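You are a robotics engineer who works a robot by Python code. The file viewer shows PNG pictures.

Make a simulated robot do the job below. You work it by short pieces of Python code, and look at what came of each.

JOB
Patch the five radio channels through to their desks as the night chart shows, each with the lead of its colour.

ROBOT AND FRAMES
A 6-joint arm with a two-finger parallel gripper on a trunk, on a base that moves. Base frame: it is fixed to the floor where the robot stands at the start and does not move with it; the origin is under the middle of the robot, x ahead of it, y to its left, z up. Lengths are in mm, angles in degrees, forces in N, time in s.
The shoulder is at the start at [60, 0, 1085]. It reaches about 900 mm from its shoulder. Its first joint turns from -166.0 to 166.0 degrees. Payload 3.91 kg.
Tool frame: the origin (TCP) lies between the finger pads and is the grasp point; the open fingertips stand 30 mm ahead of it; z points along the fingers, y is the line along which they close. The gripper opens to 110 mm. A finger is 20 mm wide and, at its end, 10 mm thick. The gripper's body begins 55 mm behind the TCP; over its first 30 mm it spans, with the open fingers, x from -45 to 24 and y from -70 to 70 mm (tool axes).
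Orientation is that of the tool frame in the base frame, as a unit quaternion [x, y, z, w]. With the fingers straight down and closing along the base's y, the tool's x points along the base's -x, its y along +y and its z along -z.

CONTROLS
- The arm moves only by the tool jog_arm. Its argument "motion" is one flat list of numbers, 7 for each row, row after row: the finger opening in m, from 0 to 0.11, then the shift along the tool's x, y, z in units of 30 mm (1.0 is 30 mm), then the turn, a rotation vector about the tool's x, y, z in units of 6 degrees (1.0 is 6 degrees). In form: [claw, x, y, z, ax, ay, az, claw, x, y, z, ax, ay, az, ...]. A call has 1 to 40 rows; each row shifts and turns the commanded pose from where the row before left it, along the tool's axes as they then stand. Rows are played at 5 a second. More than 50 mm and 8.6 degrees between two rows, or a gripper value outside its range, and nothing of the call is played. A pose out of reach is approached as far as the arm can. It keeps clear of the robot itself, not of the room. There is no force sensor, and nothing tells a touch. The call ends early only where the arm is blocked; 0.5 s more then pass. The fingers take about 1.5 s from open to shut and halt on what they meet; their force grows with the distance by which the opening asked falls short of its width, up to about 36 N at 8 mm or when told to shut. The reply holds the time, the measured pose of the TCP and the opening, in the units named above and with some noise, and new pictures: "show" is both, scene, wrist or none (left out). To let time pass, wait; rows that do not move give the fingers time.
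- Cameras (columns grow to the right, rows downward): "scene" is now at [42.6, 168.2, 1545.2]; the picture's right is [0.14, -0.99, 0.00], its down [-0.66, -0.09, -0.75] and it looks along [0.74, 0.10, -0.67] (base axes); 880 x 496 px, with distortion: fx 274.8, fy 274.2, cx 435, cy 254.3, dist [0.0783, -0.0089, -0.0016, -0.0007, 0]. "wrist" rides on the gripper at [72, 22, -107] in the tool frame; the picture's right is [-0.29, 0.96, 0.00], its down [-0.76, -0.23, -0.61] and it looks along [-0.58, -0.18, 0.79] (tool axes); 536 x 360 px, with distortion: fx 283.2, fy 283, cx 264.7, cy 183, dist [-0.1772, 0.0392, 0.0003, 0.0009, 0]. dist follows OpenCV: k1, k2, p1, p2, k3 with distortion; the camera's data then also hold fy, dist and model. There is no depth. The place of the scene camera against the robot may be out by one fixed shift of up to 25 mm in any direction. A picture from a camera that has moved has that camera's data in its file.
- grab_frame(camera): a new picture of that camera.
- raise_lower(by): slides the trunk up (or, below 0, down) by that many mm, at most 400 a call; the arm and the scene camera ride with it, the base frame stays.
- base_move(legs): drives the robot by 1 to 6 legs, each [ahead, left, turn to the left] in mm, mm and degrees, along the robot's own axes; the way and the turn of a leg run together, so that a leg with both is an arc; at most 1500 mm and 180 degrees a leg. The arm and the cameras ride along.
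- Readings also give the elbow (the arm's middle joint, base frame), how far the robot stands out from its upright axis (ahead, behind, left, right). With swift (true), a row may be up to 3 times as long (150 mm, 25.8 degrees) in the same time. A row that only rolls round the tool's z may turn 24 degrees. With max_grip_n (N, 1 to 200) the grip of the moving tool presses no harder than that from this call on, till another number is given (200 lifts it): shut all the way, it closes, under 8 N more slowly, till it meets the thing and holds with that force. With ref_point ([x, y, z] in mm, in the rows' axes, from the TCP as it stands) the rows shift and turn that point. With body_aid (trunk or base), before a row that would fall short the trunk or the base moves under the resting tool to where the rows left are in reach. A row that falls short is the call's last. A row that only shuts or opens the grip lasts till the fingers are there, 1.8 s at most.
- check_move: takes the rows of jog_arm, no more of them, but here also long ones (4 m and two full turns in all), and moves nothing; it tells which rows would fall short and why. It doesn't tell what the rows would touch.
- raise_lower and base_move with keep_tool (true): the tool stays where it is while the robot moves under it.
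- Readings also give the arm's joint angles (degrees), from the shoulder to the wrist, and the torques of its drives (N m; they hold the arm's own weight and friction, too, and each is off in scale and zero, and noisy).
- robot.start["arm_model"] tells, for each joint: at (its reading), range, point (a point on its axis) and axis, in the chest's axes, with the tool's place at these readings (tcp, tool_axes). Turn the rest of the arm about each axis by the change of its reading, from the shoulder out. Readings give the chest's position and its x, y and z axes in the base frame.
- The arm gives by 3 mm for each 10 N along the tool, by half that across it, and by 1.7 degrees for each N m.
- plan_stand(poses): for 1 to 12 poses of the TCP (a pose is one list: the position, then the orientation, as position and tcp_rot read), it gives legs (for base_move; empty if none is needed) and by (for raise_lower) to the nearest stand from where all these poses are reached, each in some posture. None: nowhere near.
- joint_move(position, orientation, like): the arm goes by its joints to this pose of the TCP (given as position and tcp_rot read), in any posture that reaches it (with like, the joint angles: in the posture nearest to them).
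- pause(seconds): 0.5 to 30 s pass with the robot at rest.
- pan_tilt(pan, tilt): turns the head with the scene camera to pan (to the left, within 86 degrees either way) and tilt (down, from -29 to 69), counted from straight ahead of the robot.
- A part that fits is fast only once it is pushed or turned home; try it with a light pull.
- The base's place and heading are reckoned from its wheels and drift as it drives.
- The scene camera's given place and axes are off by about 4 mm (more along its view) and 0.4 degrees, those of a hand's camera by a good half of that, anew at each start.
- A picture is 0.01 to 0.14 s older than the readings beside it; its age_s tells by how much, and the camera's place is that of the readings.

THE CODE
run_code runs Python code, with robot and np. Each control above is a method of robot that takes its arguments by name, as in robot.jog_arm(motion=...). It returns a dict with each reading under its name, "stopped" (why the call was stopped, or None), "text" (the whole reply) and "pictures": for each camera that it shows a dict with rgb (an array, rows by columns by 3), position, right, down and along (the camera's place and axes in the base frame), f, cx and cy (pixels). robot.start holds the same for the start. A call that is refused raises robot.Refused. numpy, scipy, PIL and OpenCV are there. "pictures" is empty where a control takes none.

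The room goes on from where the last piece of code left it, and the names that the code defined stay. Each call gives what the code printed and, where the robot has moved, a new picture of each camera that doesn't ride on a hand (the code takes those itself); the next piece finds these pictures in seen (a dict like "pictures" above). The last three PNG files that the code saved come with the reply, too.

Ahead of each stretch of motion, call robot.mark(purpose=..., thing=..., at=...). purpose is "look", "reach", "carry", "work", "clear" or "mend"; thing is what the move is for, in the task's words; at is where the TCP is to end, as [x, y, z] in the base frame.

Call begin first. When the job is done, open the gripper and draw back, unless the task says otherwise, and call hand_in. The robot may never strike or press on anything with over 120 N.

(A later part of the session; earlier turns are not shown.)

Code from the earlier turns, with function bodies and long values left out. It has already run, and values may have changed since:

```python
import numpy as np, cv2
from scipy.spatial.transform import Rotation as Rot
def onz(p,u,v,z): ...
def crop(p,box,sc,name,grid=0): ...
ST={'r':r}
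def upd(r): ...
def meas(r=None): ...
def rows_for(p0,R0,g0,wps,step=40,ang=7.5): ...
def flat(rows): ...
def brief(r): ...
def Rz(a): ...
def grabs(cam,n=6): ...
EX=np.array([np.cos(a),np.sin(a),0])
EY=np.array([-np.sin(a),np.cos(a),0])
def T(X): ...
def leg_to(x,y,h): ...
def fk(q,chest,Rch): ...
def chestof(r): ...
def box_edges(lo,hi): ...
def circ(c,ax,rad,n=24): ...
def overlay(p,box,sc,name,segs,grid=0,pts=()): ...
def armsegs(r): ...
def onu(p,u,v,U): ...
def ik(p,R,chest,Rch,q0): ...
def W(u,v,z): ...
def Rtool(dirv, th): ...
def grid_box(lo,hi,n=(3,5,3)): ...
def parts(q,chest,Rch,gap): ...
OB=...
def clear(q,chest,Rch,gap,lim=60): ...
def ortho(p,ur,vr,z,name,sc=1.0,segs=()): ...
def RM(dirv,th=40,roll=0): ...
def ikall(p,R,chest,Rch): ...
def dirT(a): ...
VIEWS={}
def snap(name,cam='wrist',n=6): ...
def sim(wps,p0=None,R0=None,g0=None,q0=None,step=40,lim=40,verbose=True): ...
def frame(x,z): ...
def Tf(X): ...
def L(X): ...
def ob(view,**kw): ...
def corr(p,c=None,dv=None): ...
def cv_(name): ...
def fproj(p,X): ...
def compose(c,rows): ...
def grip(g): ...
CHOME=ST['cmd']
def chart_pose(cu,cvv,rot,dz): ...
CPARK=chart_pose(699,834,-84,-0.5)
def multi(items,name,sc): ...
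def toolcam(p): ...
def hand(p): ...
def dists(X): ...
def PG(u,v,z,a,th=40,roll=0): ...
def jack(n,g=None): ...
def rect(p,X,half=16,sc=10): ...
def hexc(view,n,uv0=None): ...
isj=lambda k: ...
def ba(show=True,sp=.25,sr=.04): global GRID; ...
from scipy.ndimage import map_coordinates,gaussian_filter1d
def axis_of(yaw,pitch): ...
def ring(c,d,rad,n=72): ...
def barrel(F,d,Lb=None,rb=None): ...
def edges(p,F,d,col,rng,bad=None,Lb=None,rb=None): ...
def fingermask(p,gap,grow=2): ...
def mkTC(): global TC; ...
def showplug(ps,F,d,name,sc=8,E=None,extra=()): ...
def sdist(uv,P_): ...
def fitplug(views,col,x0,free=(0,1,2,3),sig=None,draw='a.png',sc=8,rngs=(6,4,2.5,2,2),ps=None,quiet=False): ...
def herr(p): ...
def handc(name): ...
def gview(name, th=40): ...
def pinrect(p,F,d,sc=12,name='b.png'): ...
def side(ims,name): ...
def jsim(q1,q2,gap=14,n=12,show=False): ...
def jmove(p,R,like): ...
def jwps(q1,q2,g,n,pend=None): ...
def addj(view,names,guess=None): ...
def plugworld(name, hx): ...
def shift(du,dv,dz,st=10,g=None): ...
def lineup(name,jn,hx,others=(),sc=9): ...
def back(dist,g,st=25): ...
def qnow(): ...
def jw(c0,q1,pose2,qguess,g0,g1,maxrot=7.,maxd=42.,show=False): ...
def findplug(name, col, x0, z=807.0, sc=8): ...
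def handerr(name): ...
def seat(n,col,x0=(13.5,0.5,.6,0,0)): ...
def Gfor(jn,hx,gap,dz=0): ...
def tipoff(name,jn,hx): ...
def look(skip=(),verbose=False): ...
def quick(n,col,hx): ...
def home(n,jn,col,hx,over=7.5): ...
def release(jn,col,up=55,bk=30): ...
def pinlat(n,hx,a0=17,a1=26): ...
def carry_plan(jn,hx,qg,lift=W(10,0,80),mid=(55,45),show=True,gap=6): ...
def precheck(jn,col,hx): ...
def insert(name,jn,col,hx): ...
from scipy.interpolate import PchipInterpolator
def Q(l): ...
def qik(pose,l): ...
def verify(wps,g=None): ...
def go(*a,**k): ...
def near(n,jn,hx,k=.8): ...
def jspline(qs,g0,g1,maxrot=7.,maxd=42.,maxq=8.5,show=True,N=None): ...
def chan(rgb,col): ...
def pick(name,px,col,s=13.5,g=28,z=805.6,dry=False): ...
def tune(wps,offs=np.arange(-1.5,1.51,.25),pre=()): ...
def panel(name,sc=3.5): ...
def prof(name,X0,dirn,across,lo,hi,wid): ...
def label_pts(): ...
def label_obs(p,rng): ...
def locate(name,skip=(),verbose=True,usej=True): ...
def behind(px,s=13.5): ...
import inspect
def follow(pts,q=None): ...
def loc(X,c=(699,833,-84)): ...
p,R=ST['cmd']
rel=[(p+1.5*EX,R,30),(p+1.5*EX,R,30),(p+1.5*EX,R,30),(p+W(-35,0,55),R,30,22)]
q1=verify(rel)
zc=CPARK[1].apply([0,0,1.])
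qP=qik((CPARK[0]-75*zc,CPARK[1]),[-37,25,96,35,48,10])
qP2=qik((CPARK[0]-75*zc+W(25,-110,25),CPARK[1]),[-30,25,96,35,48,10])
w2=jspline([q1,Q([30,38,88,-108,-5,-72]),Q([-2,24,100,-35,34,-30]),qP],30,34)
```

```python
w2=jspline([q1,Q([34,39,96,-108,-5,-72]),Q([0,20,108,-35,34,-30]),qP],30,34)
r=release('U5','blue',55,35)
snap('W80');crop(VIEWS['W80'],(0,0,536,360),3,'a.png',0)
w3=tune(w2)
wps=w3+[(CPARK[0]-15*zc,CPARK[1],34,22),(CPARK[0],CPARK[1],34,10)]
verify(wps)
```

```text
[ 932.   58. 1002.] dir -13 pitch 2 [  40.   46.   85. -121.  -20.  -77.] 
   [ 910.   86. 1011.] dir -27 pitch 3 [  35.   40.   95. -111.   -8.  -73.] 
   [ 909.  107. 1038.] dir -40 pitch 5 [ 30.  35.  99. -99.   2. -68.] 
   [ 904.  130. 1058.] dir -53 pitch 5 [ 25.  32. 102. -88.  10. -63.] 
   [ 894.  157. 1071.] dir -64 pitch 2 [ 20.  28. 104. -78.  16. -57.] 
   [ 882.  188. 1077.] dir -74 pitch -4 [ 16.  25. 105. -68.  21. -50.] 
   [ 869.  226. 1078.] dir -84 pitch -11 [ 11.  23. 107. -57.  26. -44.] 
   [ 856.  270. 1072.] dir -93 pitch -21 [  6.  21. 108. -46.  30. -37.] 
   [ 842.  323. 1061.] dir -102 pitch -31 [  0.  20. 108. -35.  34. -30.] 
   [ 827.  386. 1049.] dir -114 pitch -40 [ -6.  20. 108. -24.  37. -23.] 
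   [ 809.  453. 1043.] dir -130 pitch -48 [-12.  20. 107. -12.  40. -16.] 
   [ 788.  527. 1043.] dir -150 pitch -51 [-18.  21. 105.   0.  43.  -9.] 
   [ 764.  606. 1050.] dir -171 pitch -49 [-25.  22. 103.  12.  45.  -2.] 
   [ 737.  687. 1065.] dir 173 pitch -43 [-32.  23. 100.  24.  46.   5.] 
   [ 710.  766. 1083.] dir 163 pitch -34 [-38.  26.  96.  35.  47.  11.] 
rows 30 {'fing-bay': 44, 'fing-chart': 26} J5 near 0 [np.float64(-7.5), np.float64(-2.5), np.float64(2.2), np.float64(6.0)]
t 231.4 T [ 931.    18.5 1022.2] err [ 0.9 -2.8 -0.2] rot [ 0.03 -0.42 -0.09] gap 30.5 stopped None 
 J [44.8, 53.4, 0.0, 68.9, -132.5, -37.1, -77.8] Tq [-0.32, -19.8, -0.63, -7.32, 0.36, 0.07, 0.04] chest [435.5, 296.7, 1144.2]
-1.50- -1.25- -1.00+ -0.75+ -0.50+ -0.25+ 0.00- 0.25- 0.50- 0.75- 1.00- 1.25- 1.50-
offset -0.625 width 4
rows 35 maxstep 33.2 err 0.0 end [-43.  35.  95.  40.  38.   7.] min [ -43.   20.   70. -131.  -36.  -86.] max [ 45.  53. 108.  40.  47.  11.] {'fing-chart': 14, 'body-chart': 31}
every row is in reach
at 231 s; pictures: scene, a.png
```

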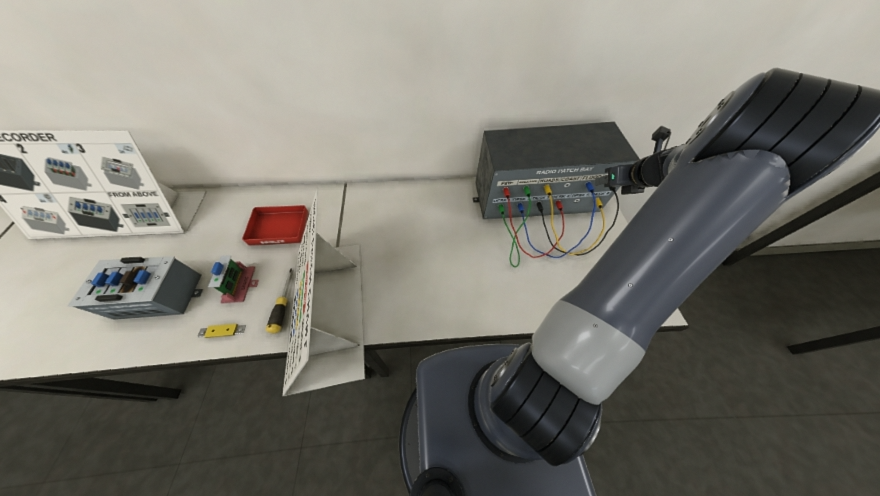

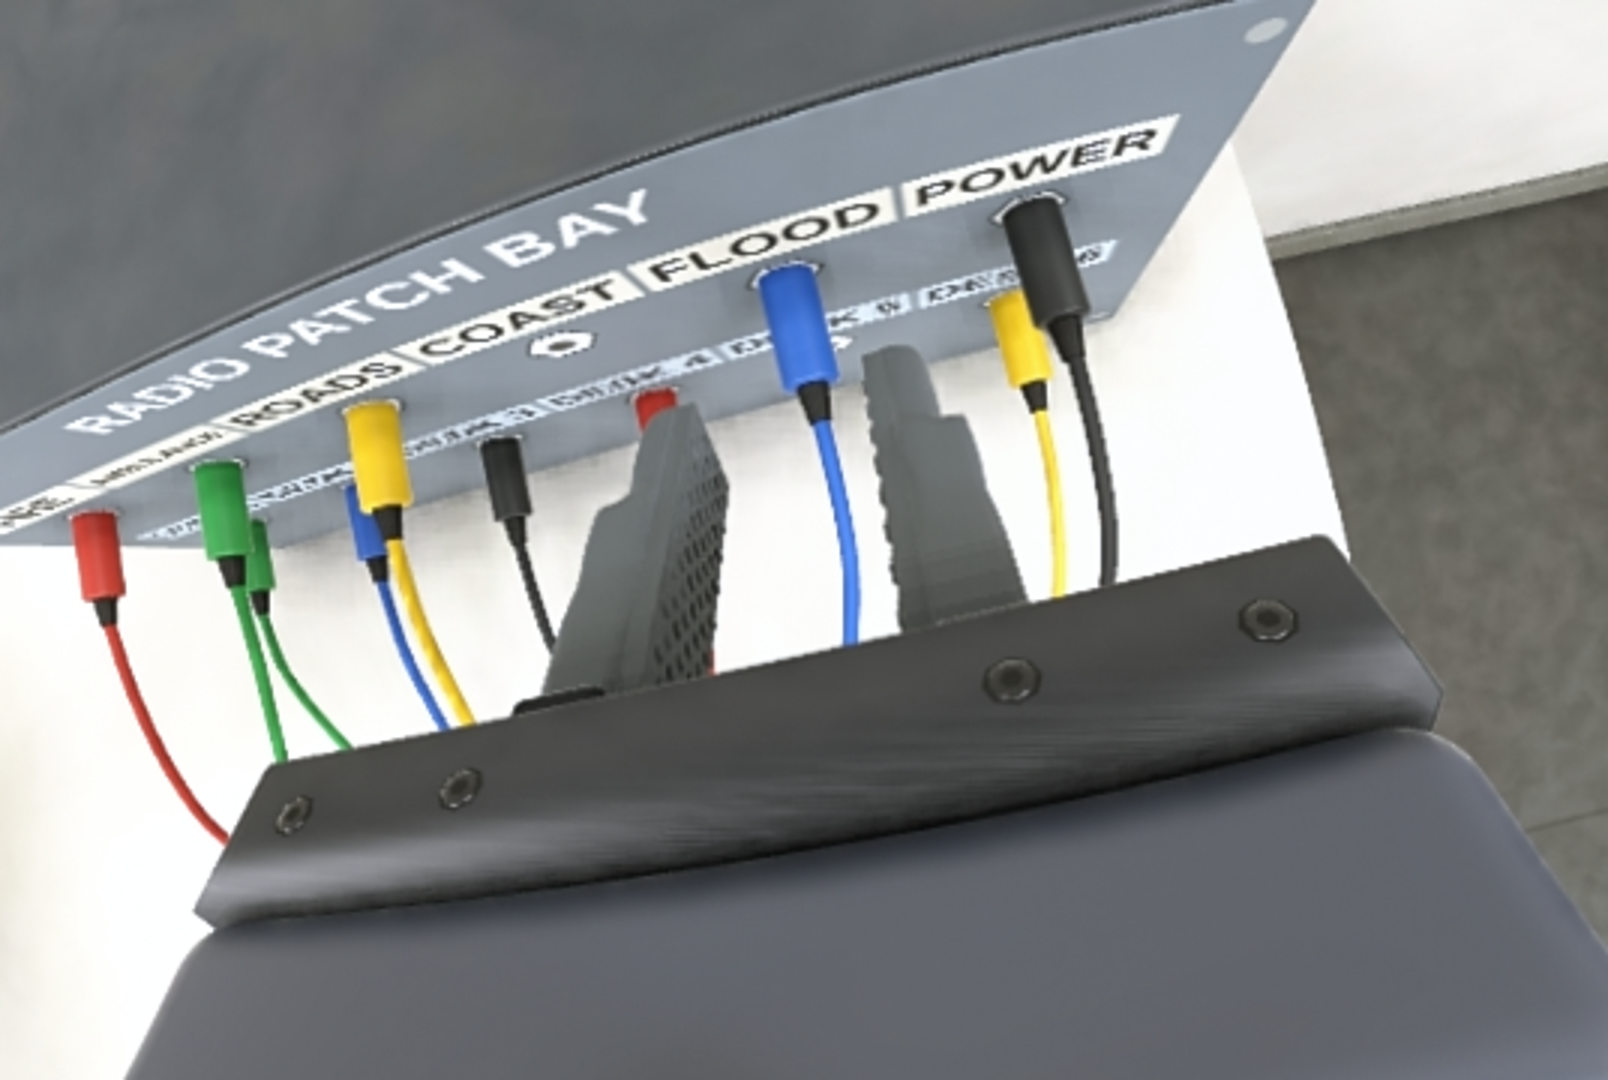

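```python
robot.mark(purpose='reach',thing='night chart, to put it back in its place',at=L(CPARK[0]))
r=go(w3)
snap('W81');snap('S97','scene',8)
multi([(VIEWS['W11'],(0,0,536,360)),(VIEWS['W81'],(0,0,536,360))],'a.png',2)
crop(VIEWS['S97'],(470,150,670,290),7,'b.png',20)
print(Tf(np.array(VIEWS['W11']['r']['position'])))
```

```text
t 237.8 T [ 712.9  750.1 1108.5] err [ 1.8 -0.9 -0.5] rot [ 0.34 -0.1   0.19] gap 33.3 stopped None 
 J [-38.0, 25.4, 0.0, 95.6, 35.1, 47.1, 11.1] Tq [0.52, -12.41, -0.62, -7.37, 0.51, -0.08, -0.03] chest [435.5, 300.4, 1144.3]
[ 711.2  745.4 1113.1]
at 238 s; pictures: scene, b.png
```

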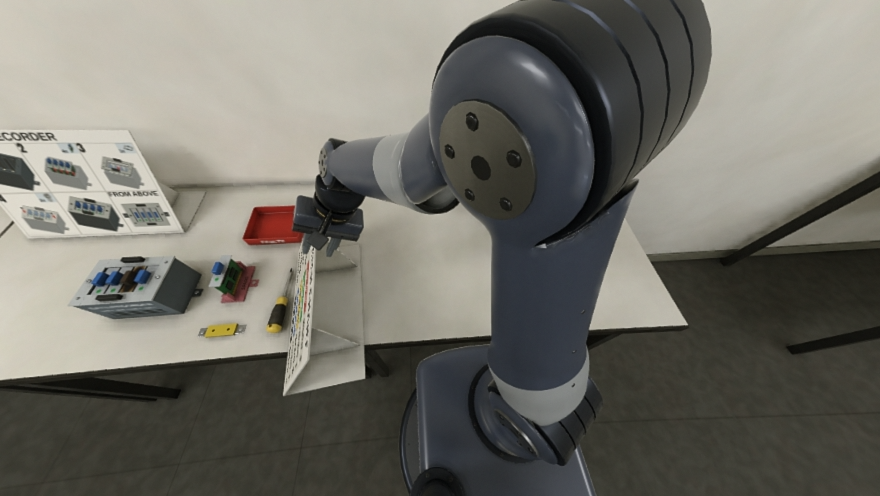

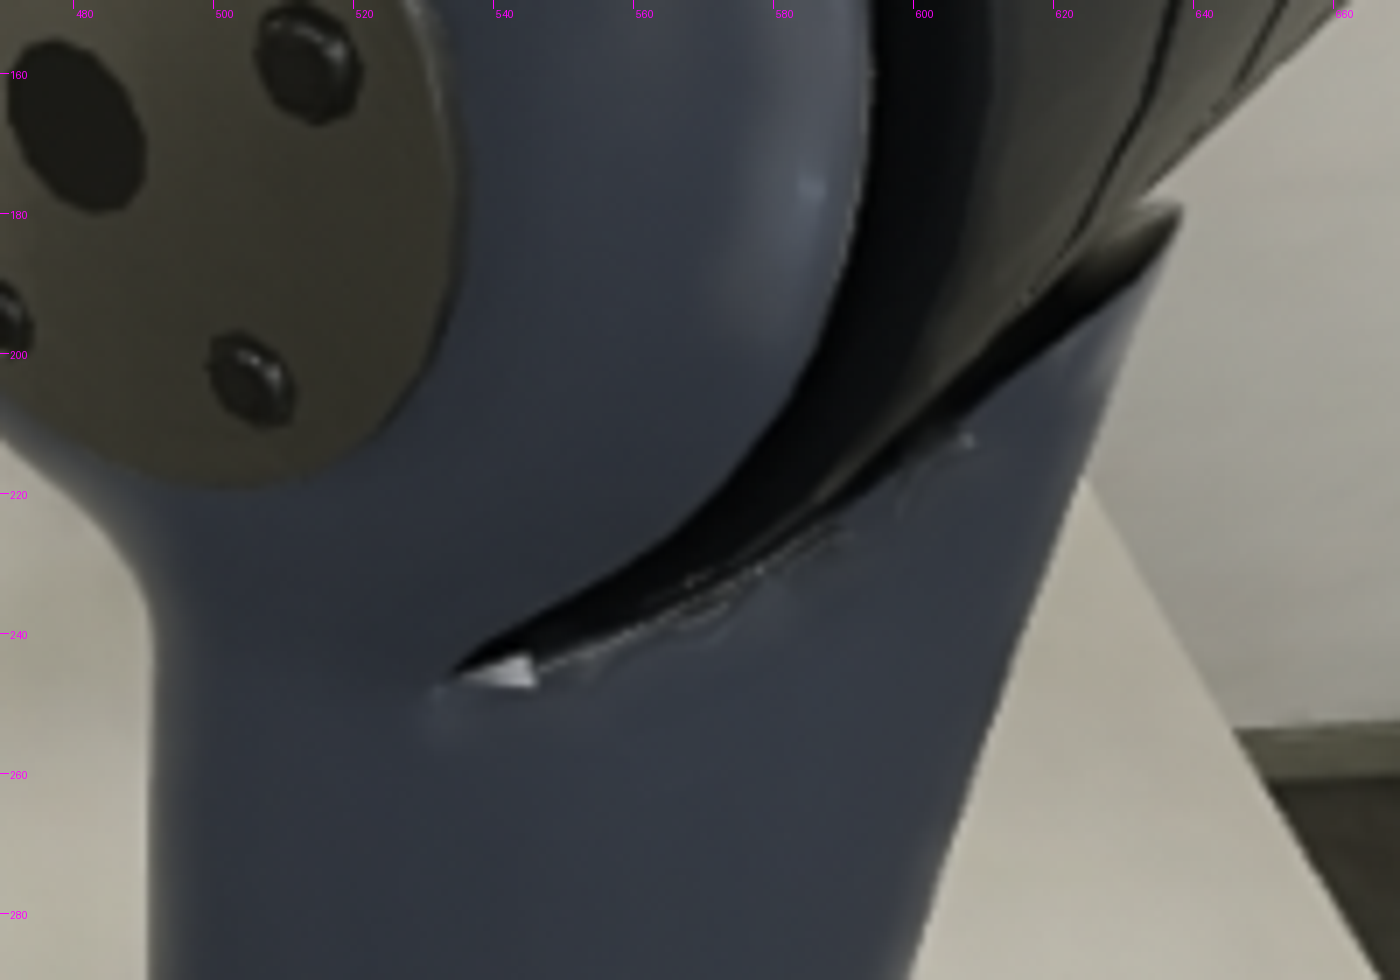

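```python
multi([(VIEWS['W11'],(130,0,400,260)),(VIEWS['W81'],(130,0,400,260))],'a.png',3)
key=np.array([(699,833,-84,0),(700,829,-84,22),(704,818,-83.5,42),(728,785,-79,50),(762,715,-69,52),(776,600,-52,52),(758,470,-30,50),(708,350,-12,44),(688,262,-3,30),(682,205,0,14),(682,188,0,7)],float)
s_=np.r_[0,np.cumsum(np.linalg.norm(np.diff(key[:,[0,1,3]],axis=0),axis=1)**.7)]
fch=PchipInterpolator(s_,key)
cp=fch(np.linspace(0,s_[-1],31))[1:]
def corners(c):
    return np.array([Rz(c[2]).apply([a_,b_,0])[:2]+c[:2] for a_,b_ in [(-96,-210),(-96,210),(98,210),(98,-210)]])
for c in cp[1::2]:
    C=corners(c);e=np.linspace(C[2],C[3],50);m=(e[:,1]<285)
    print(c.round(),C.round().astype(int).tolist(),'rear u at loops',e[m,0].max().round() if m.any() else '')
wc=[(*chart_pose(*c),49) for c in cp]
print(Tf(chart_pose(699,833,-84,0)[0]),np.degrees((chart_pose(699,833,-84,0)[1].inv()*CPARK[1]).magnitude()))
OB['chart']=(5000,5000,0)
wd=[(CPARK[0]-15*zc,CPARK[1],34,22),(CPARK[0],CPARK[1],34,10)]
verify(wd+wc)
```

```text
[701. 825. -84.  32.] [[482, 898], [900, 943], [920, 750], [503, 706]] rear u at loops 
[716. 802. -81.  48.] [[494, 866], [909, 928], [938, 736], [522, 674]] rear u at loops 
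[740. 766. -76.  51.] [[513, 809], [921, 909], [967, 720], [559, 621]] rear u at loops 
[760. 722. -70.  52.] [[530, 741], [925, 884], [991, 702], [596, 558]] rear u at loops 
[770. 673. -63.  52.] [[539, 663], [913, 854], [1001, 681], [627, 490]] rear u at loops 
[776. 619. -55.  52.] [[548, 577], [892, 818], [1004, 659], [660, 418]] rear u at loops 
[774. 565. -46.  52.] [[556, 489], [860, 780], [994, 640], [690, 349]] rear u at loops 
[766. 510. -37.  51.] [[564, 400], [815, 736], [970, 620], [719, 284]] rear u at loops 719.0
[755. 457. -28.  50.] [[571, 317], [769, 688], [940, 597], [743, 226]] rear u at loops 771.0
[733. 407. -20.  48.] [[571, 242], [714, 637], [896, 571], [753, 176]] rear u at loops 791.0
[710. 357. -13.  45.] [[570, 174], [663, 583], [853, 540], [759, 131]] rear u at loops 793.0
[697. 309.  -7.  39.] [[575, 112], [628, 529], [821, 505], [768, 88]] rear u at loops 793.0
[688. 263.  -3.  30.] [[581, 58], [603, 477], [797, 467], [775, 48]] rear u at loops 787.0
[683. 219.  -0.  19.] [[585, 10], [588, 430], [782, 429], [779, 9]] rear u at loops 781.0
[682. 188.   0.   7.] [[586, -22], [586, 398], [780, 398], [780, -22]] rear u at loops 780.0
[ 707.3  787.6 1044.8] 0.0
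rows 35 maxstep 5.7 err 0.0 end [  27.   40.   85.  -13.   83. -112.] min [ -42.   25.   80.  -13.   38. -112.] max [27. 40. 96. 41. 90. 11.] {}
every row is in reach
at 238 s; pictures: scene, a.png
```

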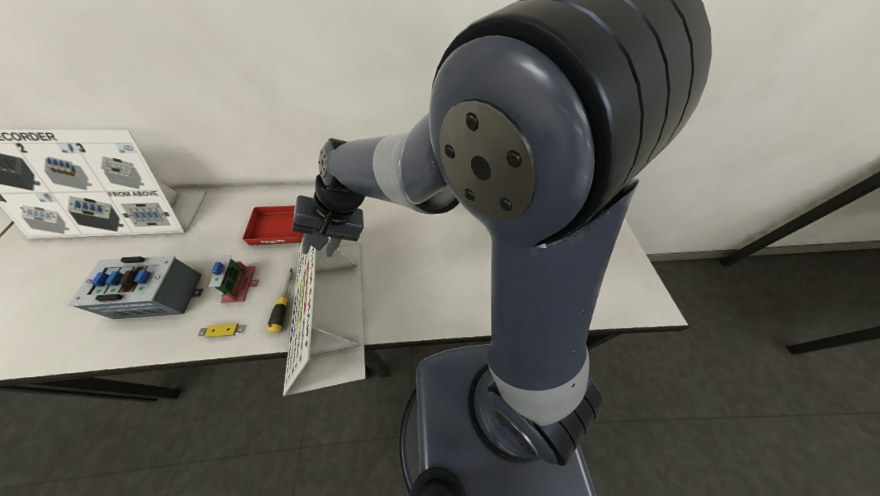

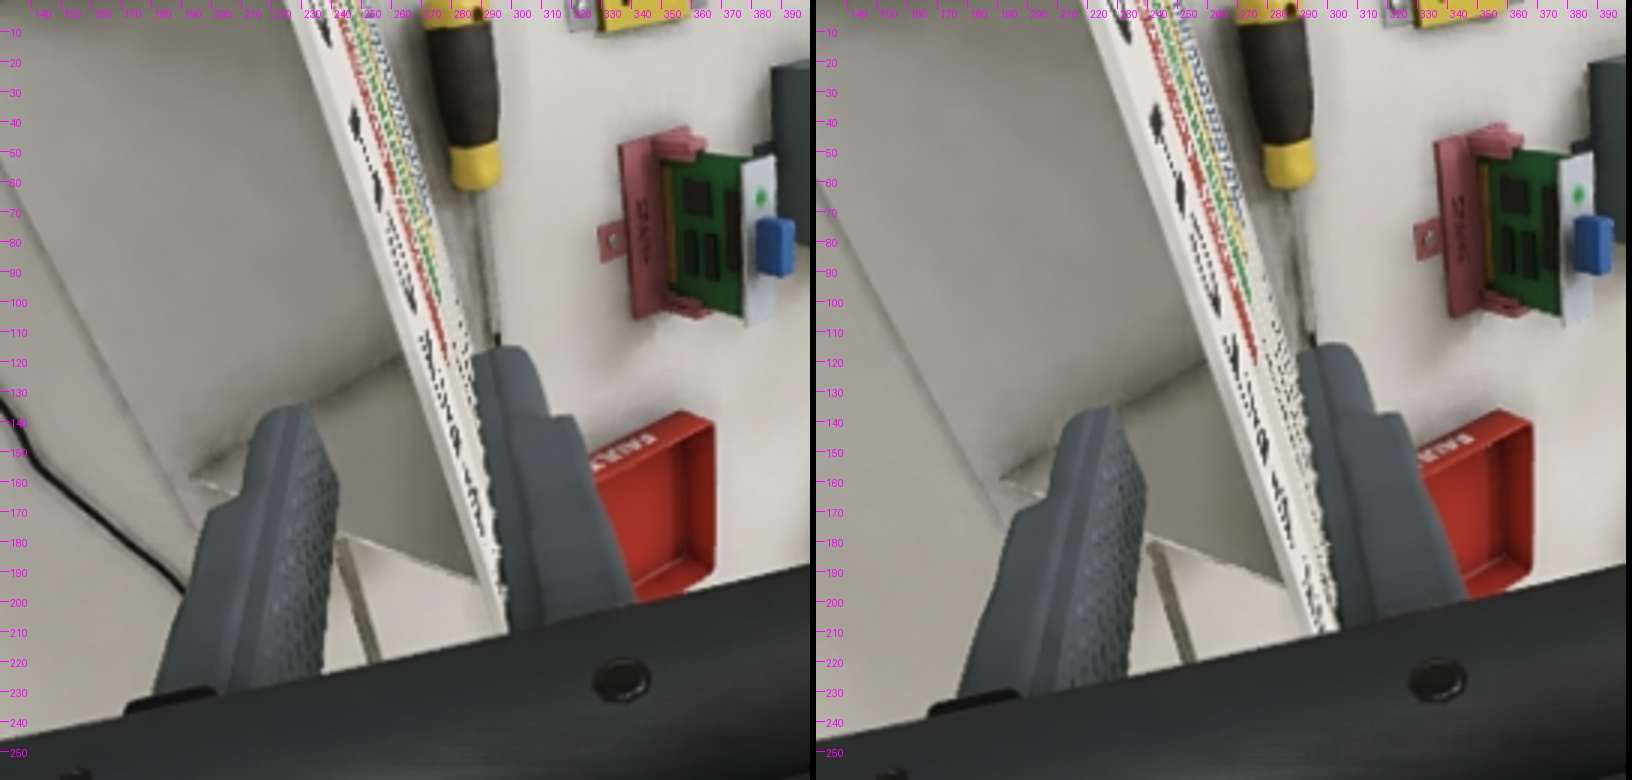

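```python
r=go(wd,extra=grip(0))
snap('W82')
multi([(VIEWS['W9'],(130,0,400,260)),(VIEWS['W82'],(130,0,400,260))],'a.png',3)
key=np.array([(699,833,-84,0),(700,829,-84,22),(704,818,-83.5,42),(730,785,-79,50),(770,715,-69,53),(789,600,-52,54),(767,470,-30,54),(710,350,-12,50),(685,262,-3,38),(679,205,0,19),(679,188,0,9)],float)
s_=np.r_[0,np.cumsum(np.linalg.norm(np.diff(key[:,[0,1,3]],axis=0),axis=1)**.7)]
fch=PchipInterpolator(s_,key);cp=fch(np.linspace(0,s_[-1],33))[1:]
wc=[(*chart_pose(*c),49) for c in cp];verify(wc,3)
```

```text
t 240.5 T [ 709.   786.9 1045.4] err [ 1.7 -1.7  1.1] rot [0.21 0.02 0.23] gap 3.1 stopped None 
 J [-42.0, 34.9, 0.0, 94.7, 40.4, 38.4, 7.0] Tq [0.89, -14.0, -0.7, -4.72, 0.15, -0.13, 0.0] chest [435.5, 300.6, 1144.3]
rows 32 maxstep 5.4 err 0.0 end [  27.   39.   85.  -13.   83. -112.] min [ -42.   29.   78.  -13.   38. -112.] max [27. 39. 95. 41. 92. 10.] {}
every row is in reach
at 241 s; pictures: scene, a.png
```

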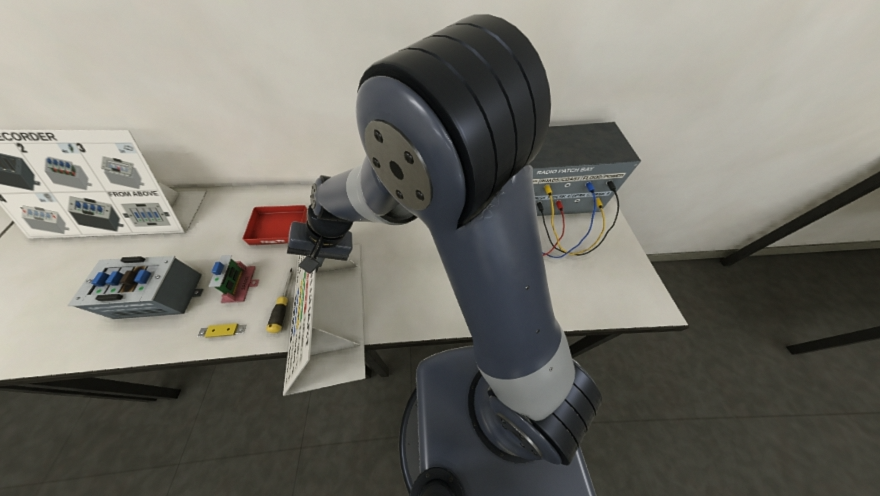

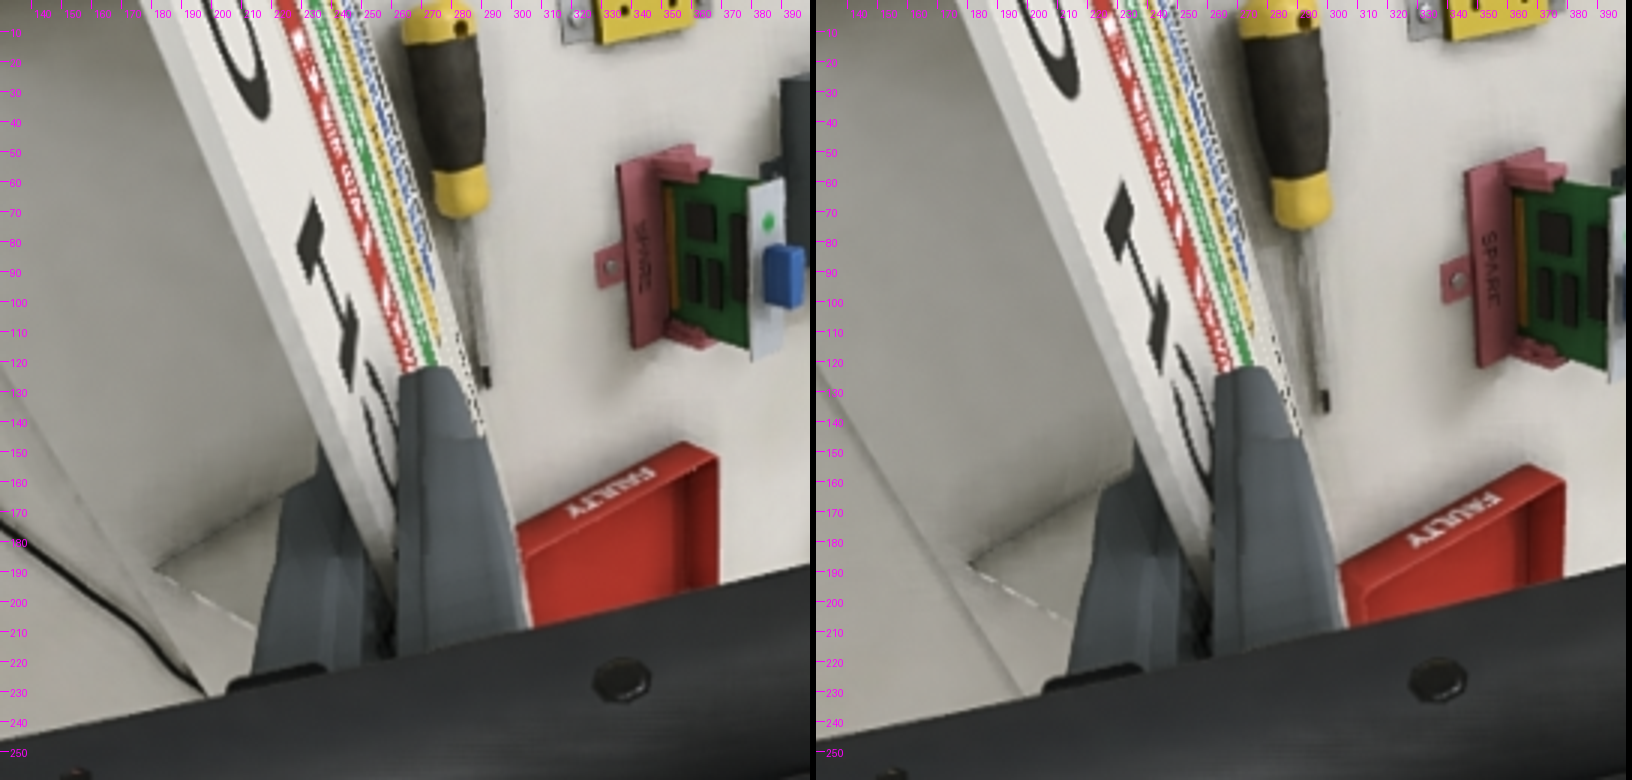

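```python
robot.mark(purpose='carry',thing='night chart back to its place in front of the bay',at=L(chart_pose(765,186,0,0)[0]))
r=go(wc)
snap('W83');snap('S98','scene',6)
crop(VIEWS['W83'],(0,0,536,360),2,'a.png',20)
crop(VIEWS['S98'],(420,140,720,360),4,'b.png',20)
```

```text
t 248.1 T [ 724.6  188.3 1054. ] err [-0.4 -3.3  0.2] rot [-0.21 -0.14  0.04] gap 3.1 stopped None 
 J [27.1, 39.2, 0.0, 84.9, -12.8, 83.9, -111.9] Tq [-0.43, -16.17, -0.71, -6.28, -0.43, 0.96, 0.04] chest [435.5, 297.5, 1143.8]
at 248 s; pictures: scene, a.png, b.png
```

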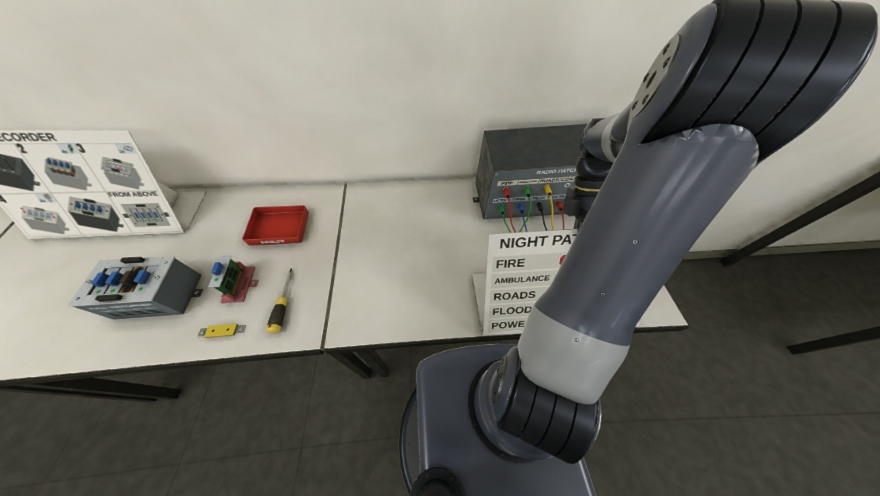

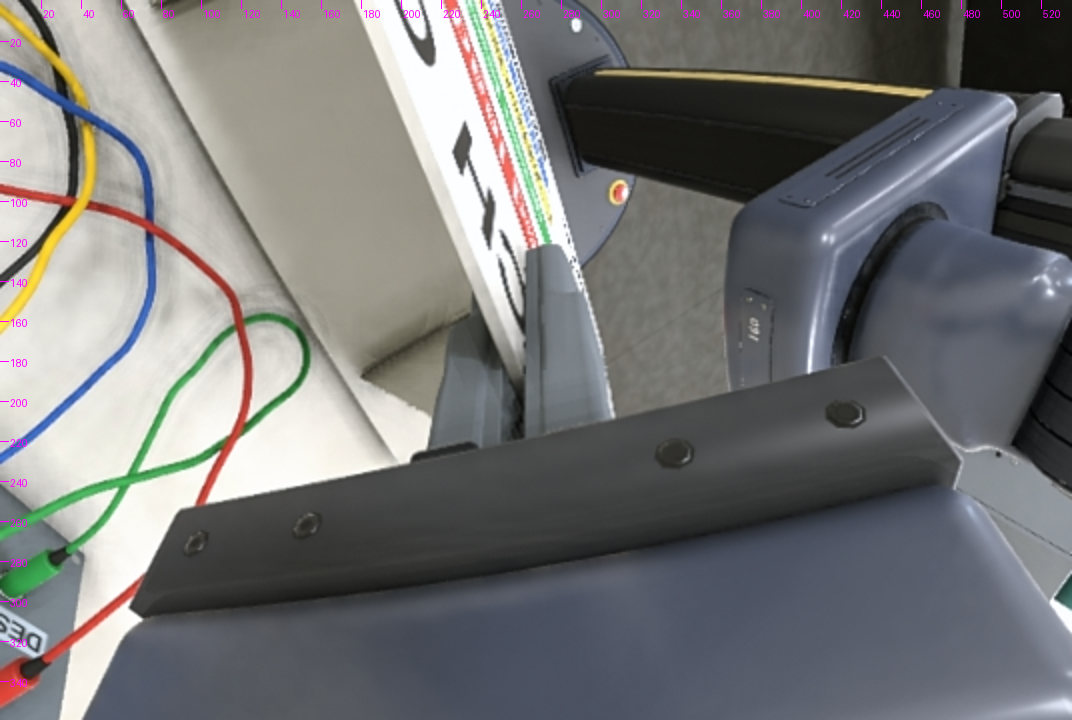

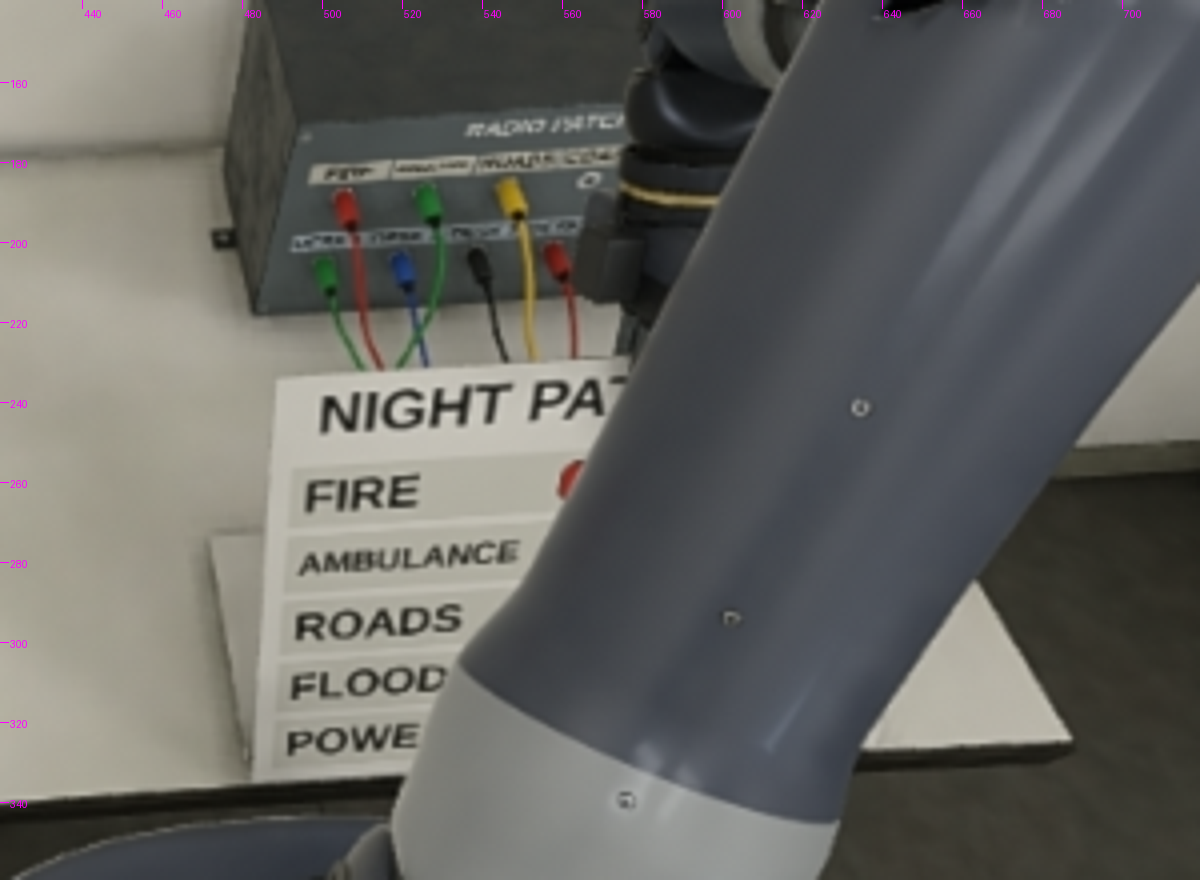

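```python
pw=cv_('W83');ps=cv_('S96');Im=ps['rgb'].astype(float)
def onz2(p,uv,z): return onz(p,*uv,z) if onz.__code__.co_argcount==4 else onz(p,uv,z)
resp=dict(green=Im[...,1]-(Im[...,0]+Im[...,2])/2,blue=Im[...,2]-Im[...,0],red=Im[...,0]-Im[...,1],yellow=Im[...,0]-Im[...,2],black=-Im.mean(2))
pts=dict(green=[(88,193),(103,174),(117,162),(131,157),(146,163),(153,178),(147,193),(132,205),(107,225)],
 blue=[(10,223),(40,195),(62,173),(74,145),(74,100),(68,74),(52,59),(20,41)],
 red=[(20,97),(55,103),(85,119),(114,146),(123,180),(116,220)],
 yellow=[(10,150),(25,122),(42,98),(45,72),(36,38),(15,14)],
 black=[(8,133),(25,113),(36,85),(36,60),(28,25)])
zs=np.arange(798,930,1.)
for c,l in pts.items():
    for uv in l:
        X=np.array([onz2(pw,uv,z) for z in zs]);s=map_coordinates(resp[c],fproj(ps,X)[:,::-1].T,order=1)
        pk=[i for i in range(1,len(s)-1) if s[i]>=s[i-1] and s[i]>s[i+1] and s[i]>np.median(s)+.45*(s.max()-np.median(s))]
        print(c,uv,[Tf(X[i]).round().tolist() for i in pk][:3])
for uv in [(63,0),(140,150),(196,228)]: print('foot edge',Tf(onz2(pw,uv,812)).round())
```

```text
green (88, 193) [[866.0, 249.0, 813.0], [861.0, 242.0, 830.0]]
green (103, 174) [[836.0, 237.0, 816.0]]
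green (117, 162) [[816.0, 236.0, 807.0]]
green (131, 157) []
green (146, 163) [[785.0, 252.0, 818.0]]
green (153, 178) [[787.0, 268.0, 830.0], [785.0, 256.0, 856.0]]
green (147, 193) [[802.0, 276.0, 842.0], [798.0, 260.0, 873.0]]
green (132, 205) [[822.0, 272.0, 856.0], [818.0, 260.0, 879.0]]
green (107, 225) [[852.0, 264.0, 881.0]]
blue (10, 223) [[931.0, 210.0, 870.0]]
blue (40, 195) [[895.0, 208.0, 853.0]]
blue (62, 173) [[866.0, 203.0, 841.0]]
blue (74, 145) [[840.0, 186.0, 831.0]]
blue (74, 100) [[815.0, 146.0, 826.0]]
blue (68, 74) [[806.0, 121.0, 831.0]]
blue (52, 59) [[806.0, 103.0, 870.0], [805.0, 103.0, 877.0], [804.0, 103.0, 884.0]]
blue (20, 41) [[822.0, 79.0, 858.0], [822.0, 79.0, 861.0], [821.0, 80.0, 866.0]]
red (20, 97) [[855.0, 118.0, 839.0], [853.0, 118.0, 846.0], [851.0, 118.0, 852.0]]
red (55, 103) [[837.0, 141.0, 806.0], [835.0, 140.0, 816.0], [834.0, 140.0, 822.0]]
red (85, 119) [[815.0, 168.0, 833.0], [814.0, 167.0, 838.0], [814.0, 166.0, 841.0]]
red (114, 146) [[803.0, 205.0, 845.0]]
red (123, 180) [[812.0, 236.0, 865.0]]
red (116, 220) [[837.0, 258.0, 893.0]]
yellow (10, 150) [[868.0, 147.0, 903.0]]
yellow (25, 122) [[851.0, 136.0, 884.0], [839.0, 133.0, 920.0]]
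yellow (42, 98) [[832.0, 127.0, 863.0]]
yellow (45, 72) [[821.0, 109.0, 847.0]]
yellow (36, 38) [[814.0, 79.0, 831.0]]
yellow (15, 14) [[819.0, 54.0, 827.0], [817.0, 56.0, 834.0]]
black (8, 133) [[882.0, 140.0, 848.0]]
black (25, 113) [[861.0, 133.0, 835.0], [851.0, 131.0, 870.0], [842.0, 129.0, 898.0]]
black (36, 85) [[839.0, 116.0, 825.0]]
black (36, 60) [[826.0, 96.0, 825.0]]
black (28, 25) [[814.0, 66.0, 829.0]]
foot edge [776.  56. 812.]
foot edge [784. 235. 812.]
foot edge [776. 384. 812.]
at 248 s; pictures: none, as the robot has not moved
```

```python
ws=[(*chart_pose(679,188,0,1),5),(*chart_pose(682,188,0,-.8),3),(*chart_pose(740,188,0,-.8),10),(*chart_pose(770,188,0,-.8),6)]
verify(ws,3)
r=go(ws)
snap('W84');snap('S99','scene',6)
crop(VIEWS['W84'],(0,0,536,360),2,'a.png',20)
multi([(VIEWS['S6'],(450,150,610,330)),(VIEWS['S99'],(450,150,610,330))],'b.png',5)
```

```text
rows 15 maxstep 2.1 err 0.0 end [  23.   50.   66.  -11.   92. -110.] min [  23.   39.   66.  -13.   82. -112.] max [  27.   50.   86.  -11.   92. -110.] {}
every row is in reach
t 251.5 T [ 816.5  188.7 1045.8] err [ 0.5 -2.8  1.8] rot [-0.53 -0.16  0.29] gap 3.1 stopped None 
 J [22.8, 50.9, 0.0, 65.3, -10.9, 92.9, -109.7] Tq [-0.47, -17.2, -0.71, -5.98, 0.09, -0.38, -0.04] chest [435.5, 297.7, 1143.8]
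at 252 s; pictures: scene, a.png, b.png
```

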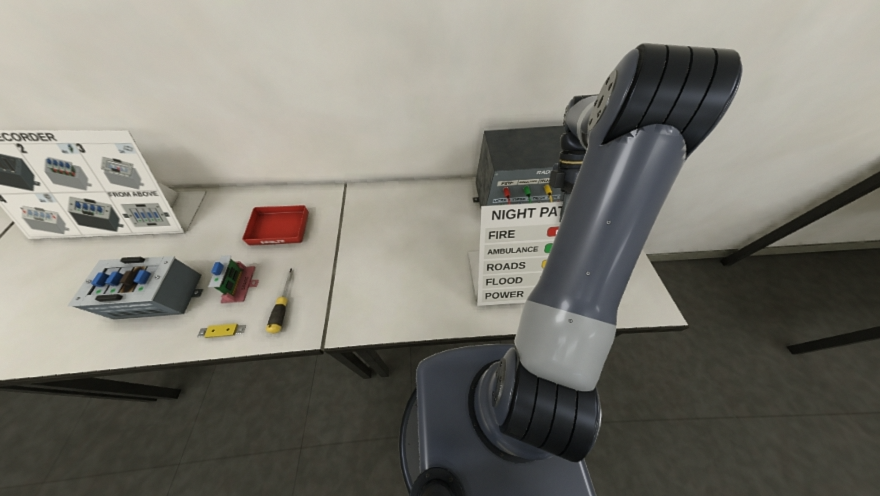

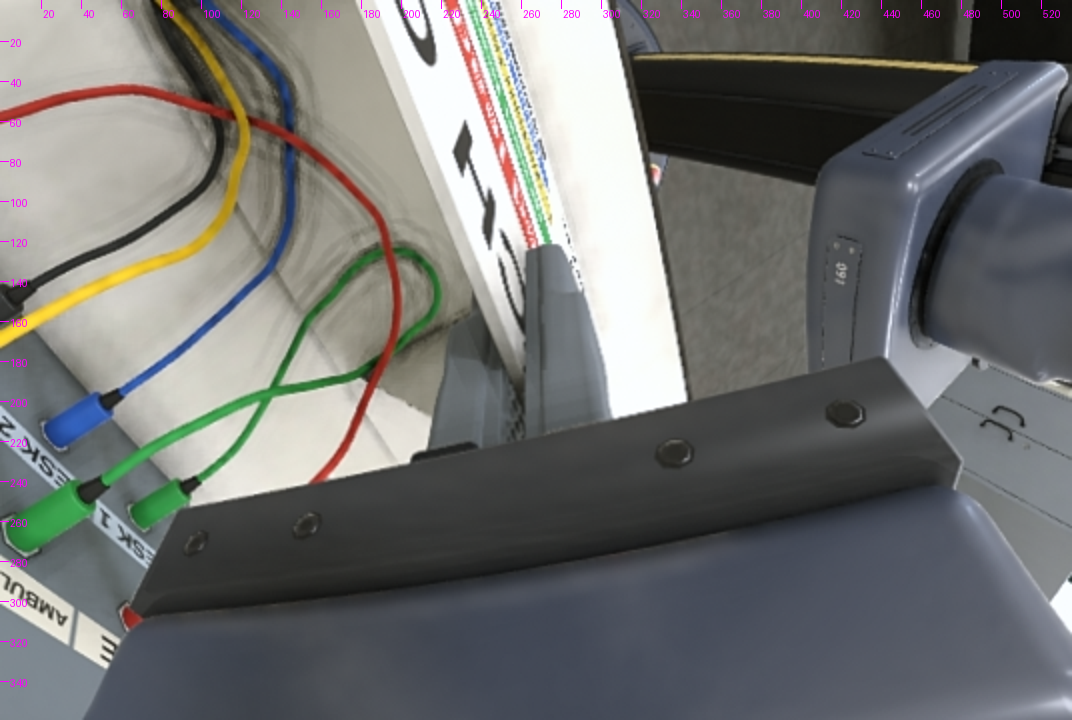

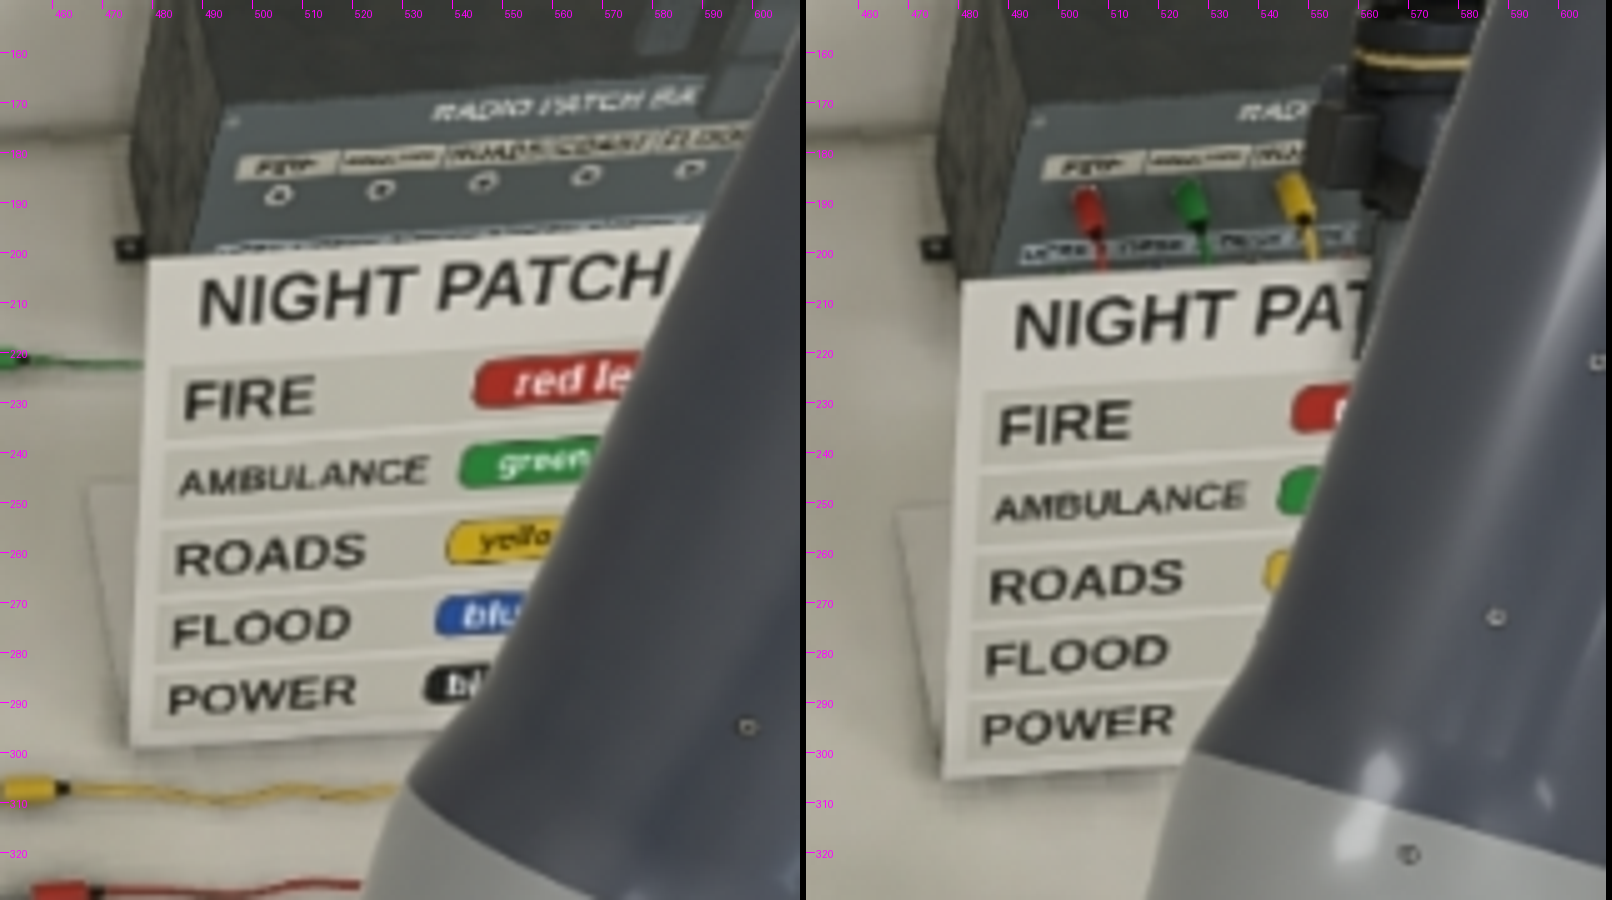

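```python
p,R=ST['cmd'];zc=R.apply([0,0,1.])
names=['U1','U2','U3','U5','U6','L1','L2','L3','L4','L6']
v0=VIEWS['W84'];h0=hand(v0)
def predict(pp,RR):
    D=RR*h0[1].inv();v=dict(v0);v['position']=pp+D.apply(np.array(v0['position'])-h0[0])
    for k in ('right','down','along'): v[k]=D.apply(v0[k])
    return fproj(v,np.array([jack(j)-15*EX for j in names])),v
for off,rv in [((0,0,0),0),((-20,-40,30),0),((-20,-40,30),20),((-20,-60,30),35),((-30,-80,40),35)]:
    pp=p-90*zc+W(*off);RR=Rot.from_rotvec(-EY*np.radians(rv))*R
    uv,v=predict(pp,RR);print(off,rv,Tf(pp).round(),'cam',Tf(v['position']).round(),dict(zip(names,uv.round().astype(int).tolist())))
```

```text
(0, 0, 0) 0 [ 861.  191. 1122.] cam [ 897.  119. 1225.] {'U1': [113, 227], 'U2': [76, 182], 'U3': [33, 125], 'U5': [-196, -103], 'U6': [-2267, -1758], 'L1': [110, 196], 'L2': [80, 156], 'L3': [47, 109], 'L4': [10, 54], 'L6': [-375, -314]}
(-20, -40, 30) 0 [ 841.  151. 1152.] cam [ 877.   79. 1255.] {'U1': [116, 244], 'U2': [84, 207], 'U3': [47, 161], 'U5': [-61, 32], 'U6': [-366, -202], 'L1': [113, 214], 'L2': [86, 180], 'L3': [57, 140], 'L4': [24, 94], 'L6': [-113, -58]}
(-20, -40, 30) 20 [ 841.  151. 1152.] cam [ 839.   79. 1261.] {'U1': [166, 198], 'U2': [141, 160], 'U3': [114, 115], 'U5': [50, 4], 'U6': [-10, -87], 'L1': [171, 169], 'L2': [151, 135], 'L3': [129, 96], 'L4': [106, 52], 'L6': [48, -57]}
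(-20, -60, 30) 35 [ 841.  131. 1152.] cam [ 811.   59. 1256.] {'U1': [211, 183], 'U2': [192, 146], 'U3': [170, 103], 'U5': [121, -1], 'U6': [90, -66], 'L1': [221, 155], 'L2': [206, 121], 'L3': [188, 83], 'L4': [170, 40], 'L6': [128, -58]}
(-30, -80, 40) 35 [ 831.  111. 1162.] cam [ 801.   39. 1266.] {'U1': [211, 190], 'U2': [194, 156], 'U3': [173, 116], 'U5': [126, 19], 'U6': [99, -39], 'L1': [221, 162], 'L2': [206, 131], 'L3': [190, 95], 'L4': [172, 54], 'L6': [132, -38]}
at 252 s; pictures: none, as the robot has not moved
```

```python
def vis(uv):
    x,y=uv.T;body=np.interp(x,[60,65,88,440,480,485],[360,305,252,175,228,360])
    fing=(x>195)&(x<335)&(y>110)
    return (x>12)&(x<524)&(y>12)&(y<body-8)&~fing
res=[]
for dv in (0,-40,-80,-120):
  for du in (0,-30):
    for dz in (20,50):
      for yaw in range(-60,91,10):
        for rv in (0,10,20,30):
          for ru in (0,10,20,30):
            pp=p-90*zc+W(du,dv,dz);Dq=Rz(yaw)*Rot.from_rotvec(EX*np.radians(-ru))*Rot.from_rotvec(-EY*np.radians(rv));RR=Dq*R
            uv,v=predict(pp,RR);k=vis(uv)
            if k[[3,4,7,8,9,2]].all(): res.append((int(-k.sum()),round(np.degrees(Dq.magnitude())/7+np.linalg.norm([du,dv,dz])/40,1),du,dv,dz,yaw,rv,ru))
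res.sort(key=lambda x:x[1]);print(res[:8]);res.sort();print(res[:8])
```

```text
[(-9, np.float64(4.0), 0, -40, 50, -10, 10, 10), (-7, np.float64(4.1), 0, -80, 20, 0, 10, 10), (-7, np.float64(4.3), 0, -40, 20, 0, 10, 20), (-7, np.float64(4.3), 0, -40, 20, 10, 0, 20), (-8, np.float64(4.4), 0, -80, 50, 0, 10, 10), (-8, np.float64(4.4), 0, -80, 50, 10, 0, 10), (-7, np.float64(4.5), 0, -40, 20, -10, 10, 20), (-7, np.float64(4.5), 0, -40, 50, 0, 0, 20)]
[(-10, np.float64(9.5), -30, -120, 20, 40, 0, 20), (-10, np.float64(9.7), -30, -120, 50, 40, 0, 20), (-10, np.float64(10.1), -30, -120, 50, 40, 10, 20), (-10, np.float64(10.5), -30, -80, 20, 50, 0, 30), (-10, np.float64(10.7), -30, -80, 50, 50, 0, 30), (-10, np.float64(10.7), 0, -120, 20, 50, 0, 20), (-10, np.float64(10.9), 0, -120, 50, 50, 0, 20), (-10, np.float64(11.0), -30, -120, 50, 50, 0, 20)]
at 252 s; pictures: none, as the robot has not moved
```

```python
OB['chart']=(770,186,0)
pe=p-90*zc+W(0,-40,50);Re=Rz(-10)*Rot.from_rotvec(EX*np.radians(-10))*Rot.from_rotvec(-EY*np.radians(10))*R
uv,v=predict(pe,Re);print(dict(zip(names,vis(uv))))
wo=[(p,R,12),(p,R,22),(p,R,32),(p,R,34),(p-75*zc,R,40,22),(pe,Re,50,28)]
verify(wo,3)
robot.mark(purpose='clear',thing='night chart, back in its place',at=L(pe))
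r=go(wo)
snap('W85',n=8);snap('S100','scene',8)
crop(VIEWS['W85'],(0,0,300,300),4,'a.png',20)
multi([(VIEWS['S6'],(450,150,660,330)),(VIEWS['S100'],(450,150,660,330))],'b.png',4)
```

```text
{'U1': np.False_, 'U2': np.True_, 'U3': np.True_, 'U5': np.True_, 'U6': np.True_, 'L1': np.True_, 'L2': np.True_, 'L3': np.True_, 'L4': np.True_, 'L6': np.True_}
rows 11 maxstep 3.8 err 0.0 end [  24.   46.   49.  -14.  103. -102.] min [  21.   46.   49.  -14.   92. -111.] max [  24.   51.   66.  -10.  105. -102.] {'fing-chart': 2, 'body-chart': 31}
every row is in reach
t 254.8 T [ 862.6  149.5 1173.2] err [ 1.2 -1.9  1.5] rot [-0.22 -0.26  0.24] gap 49.8 stopped None 
 J [23.9, 46.4, 0.0, 47.9, -13.8, 103.5, -102.5] Tq [-0.26, -18.97, -0.55, -7.94, -0.31, 0.42, -0.03] chest [435.8, 297.5, 1143.7]
at 255 s; pictures: scene, a.png, b.png
```

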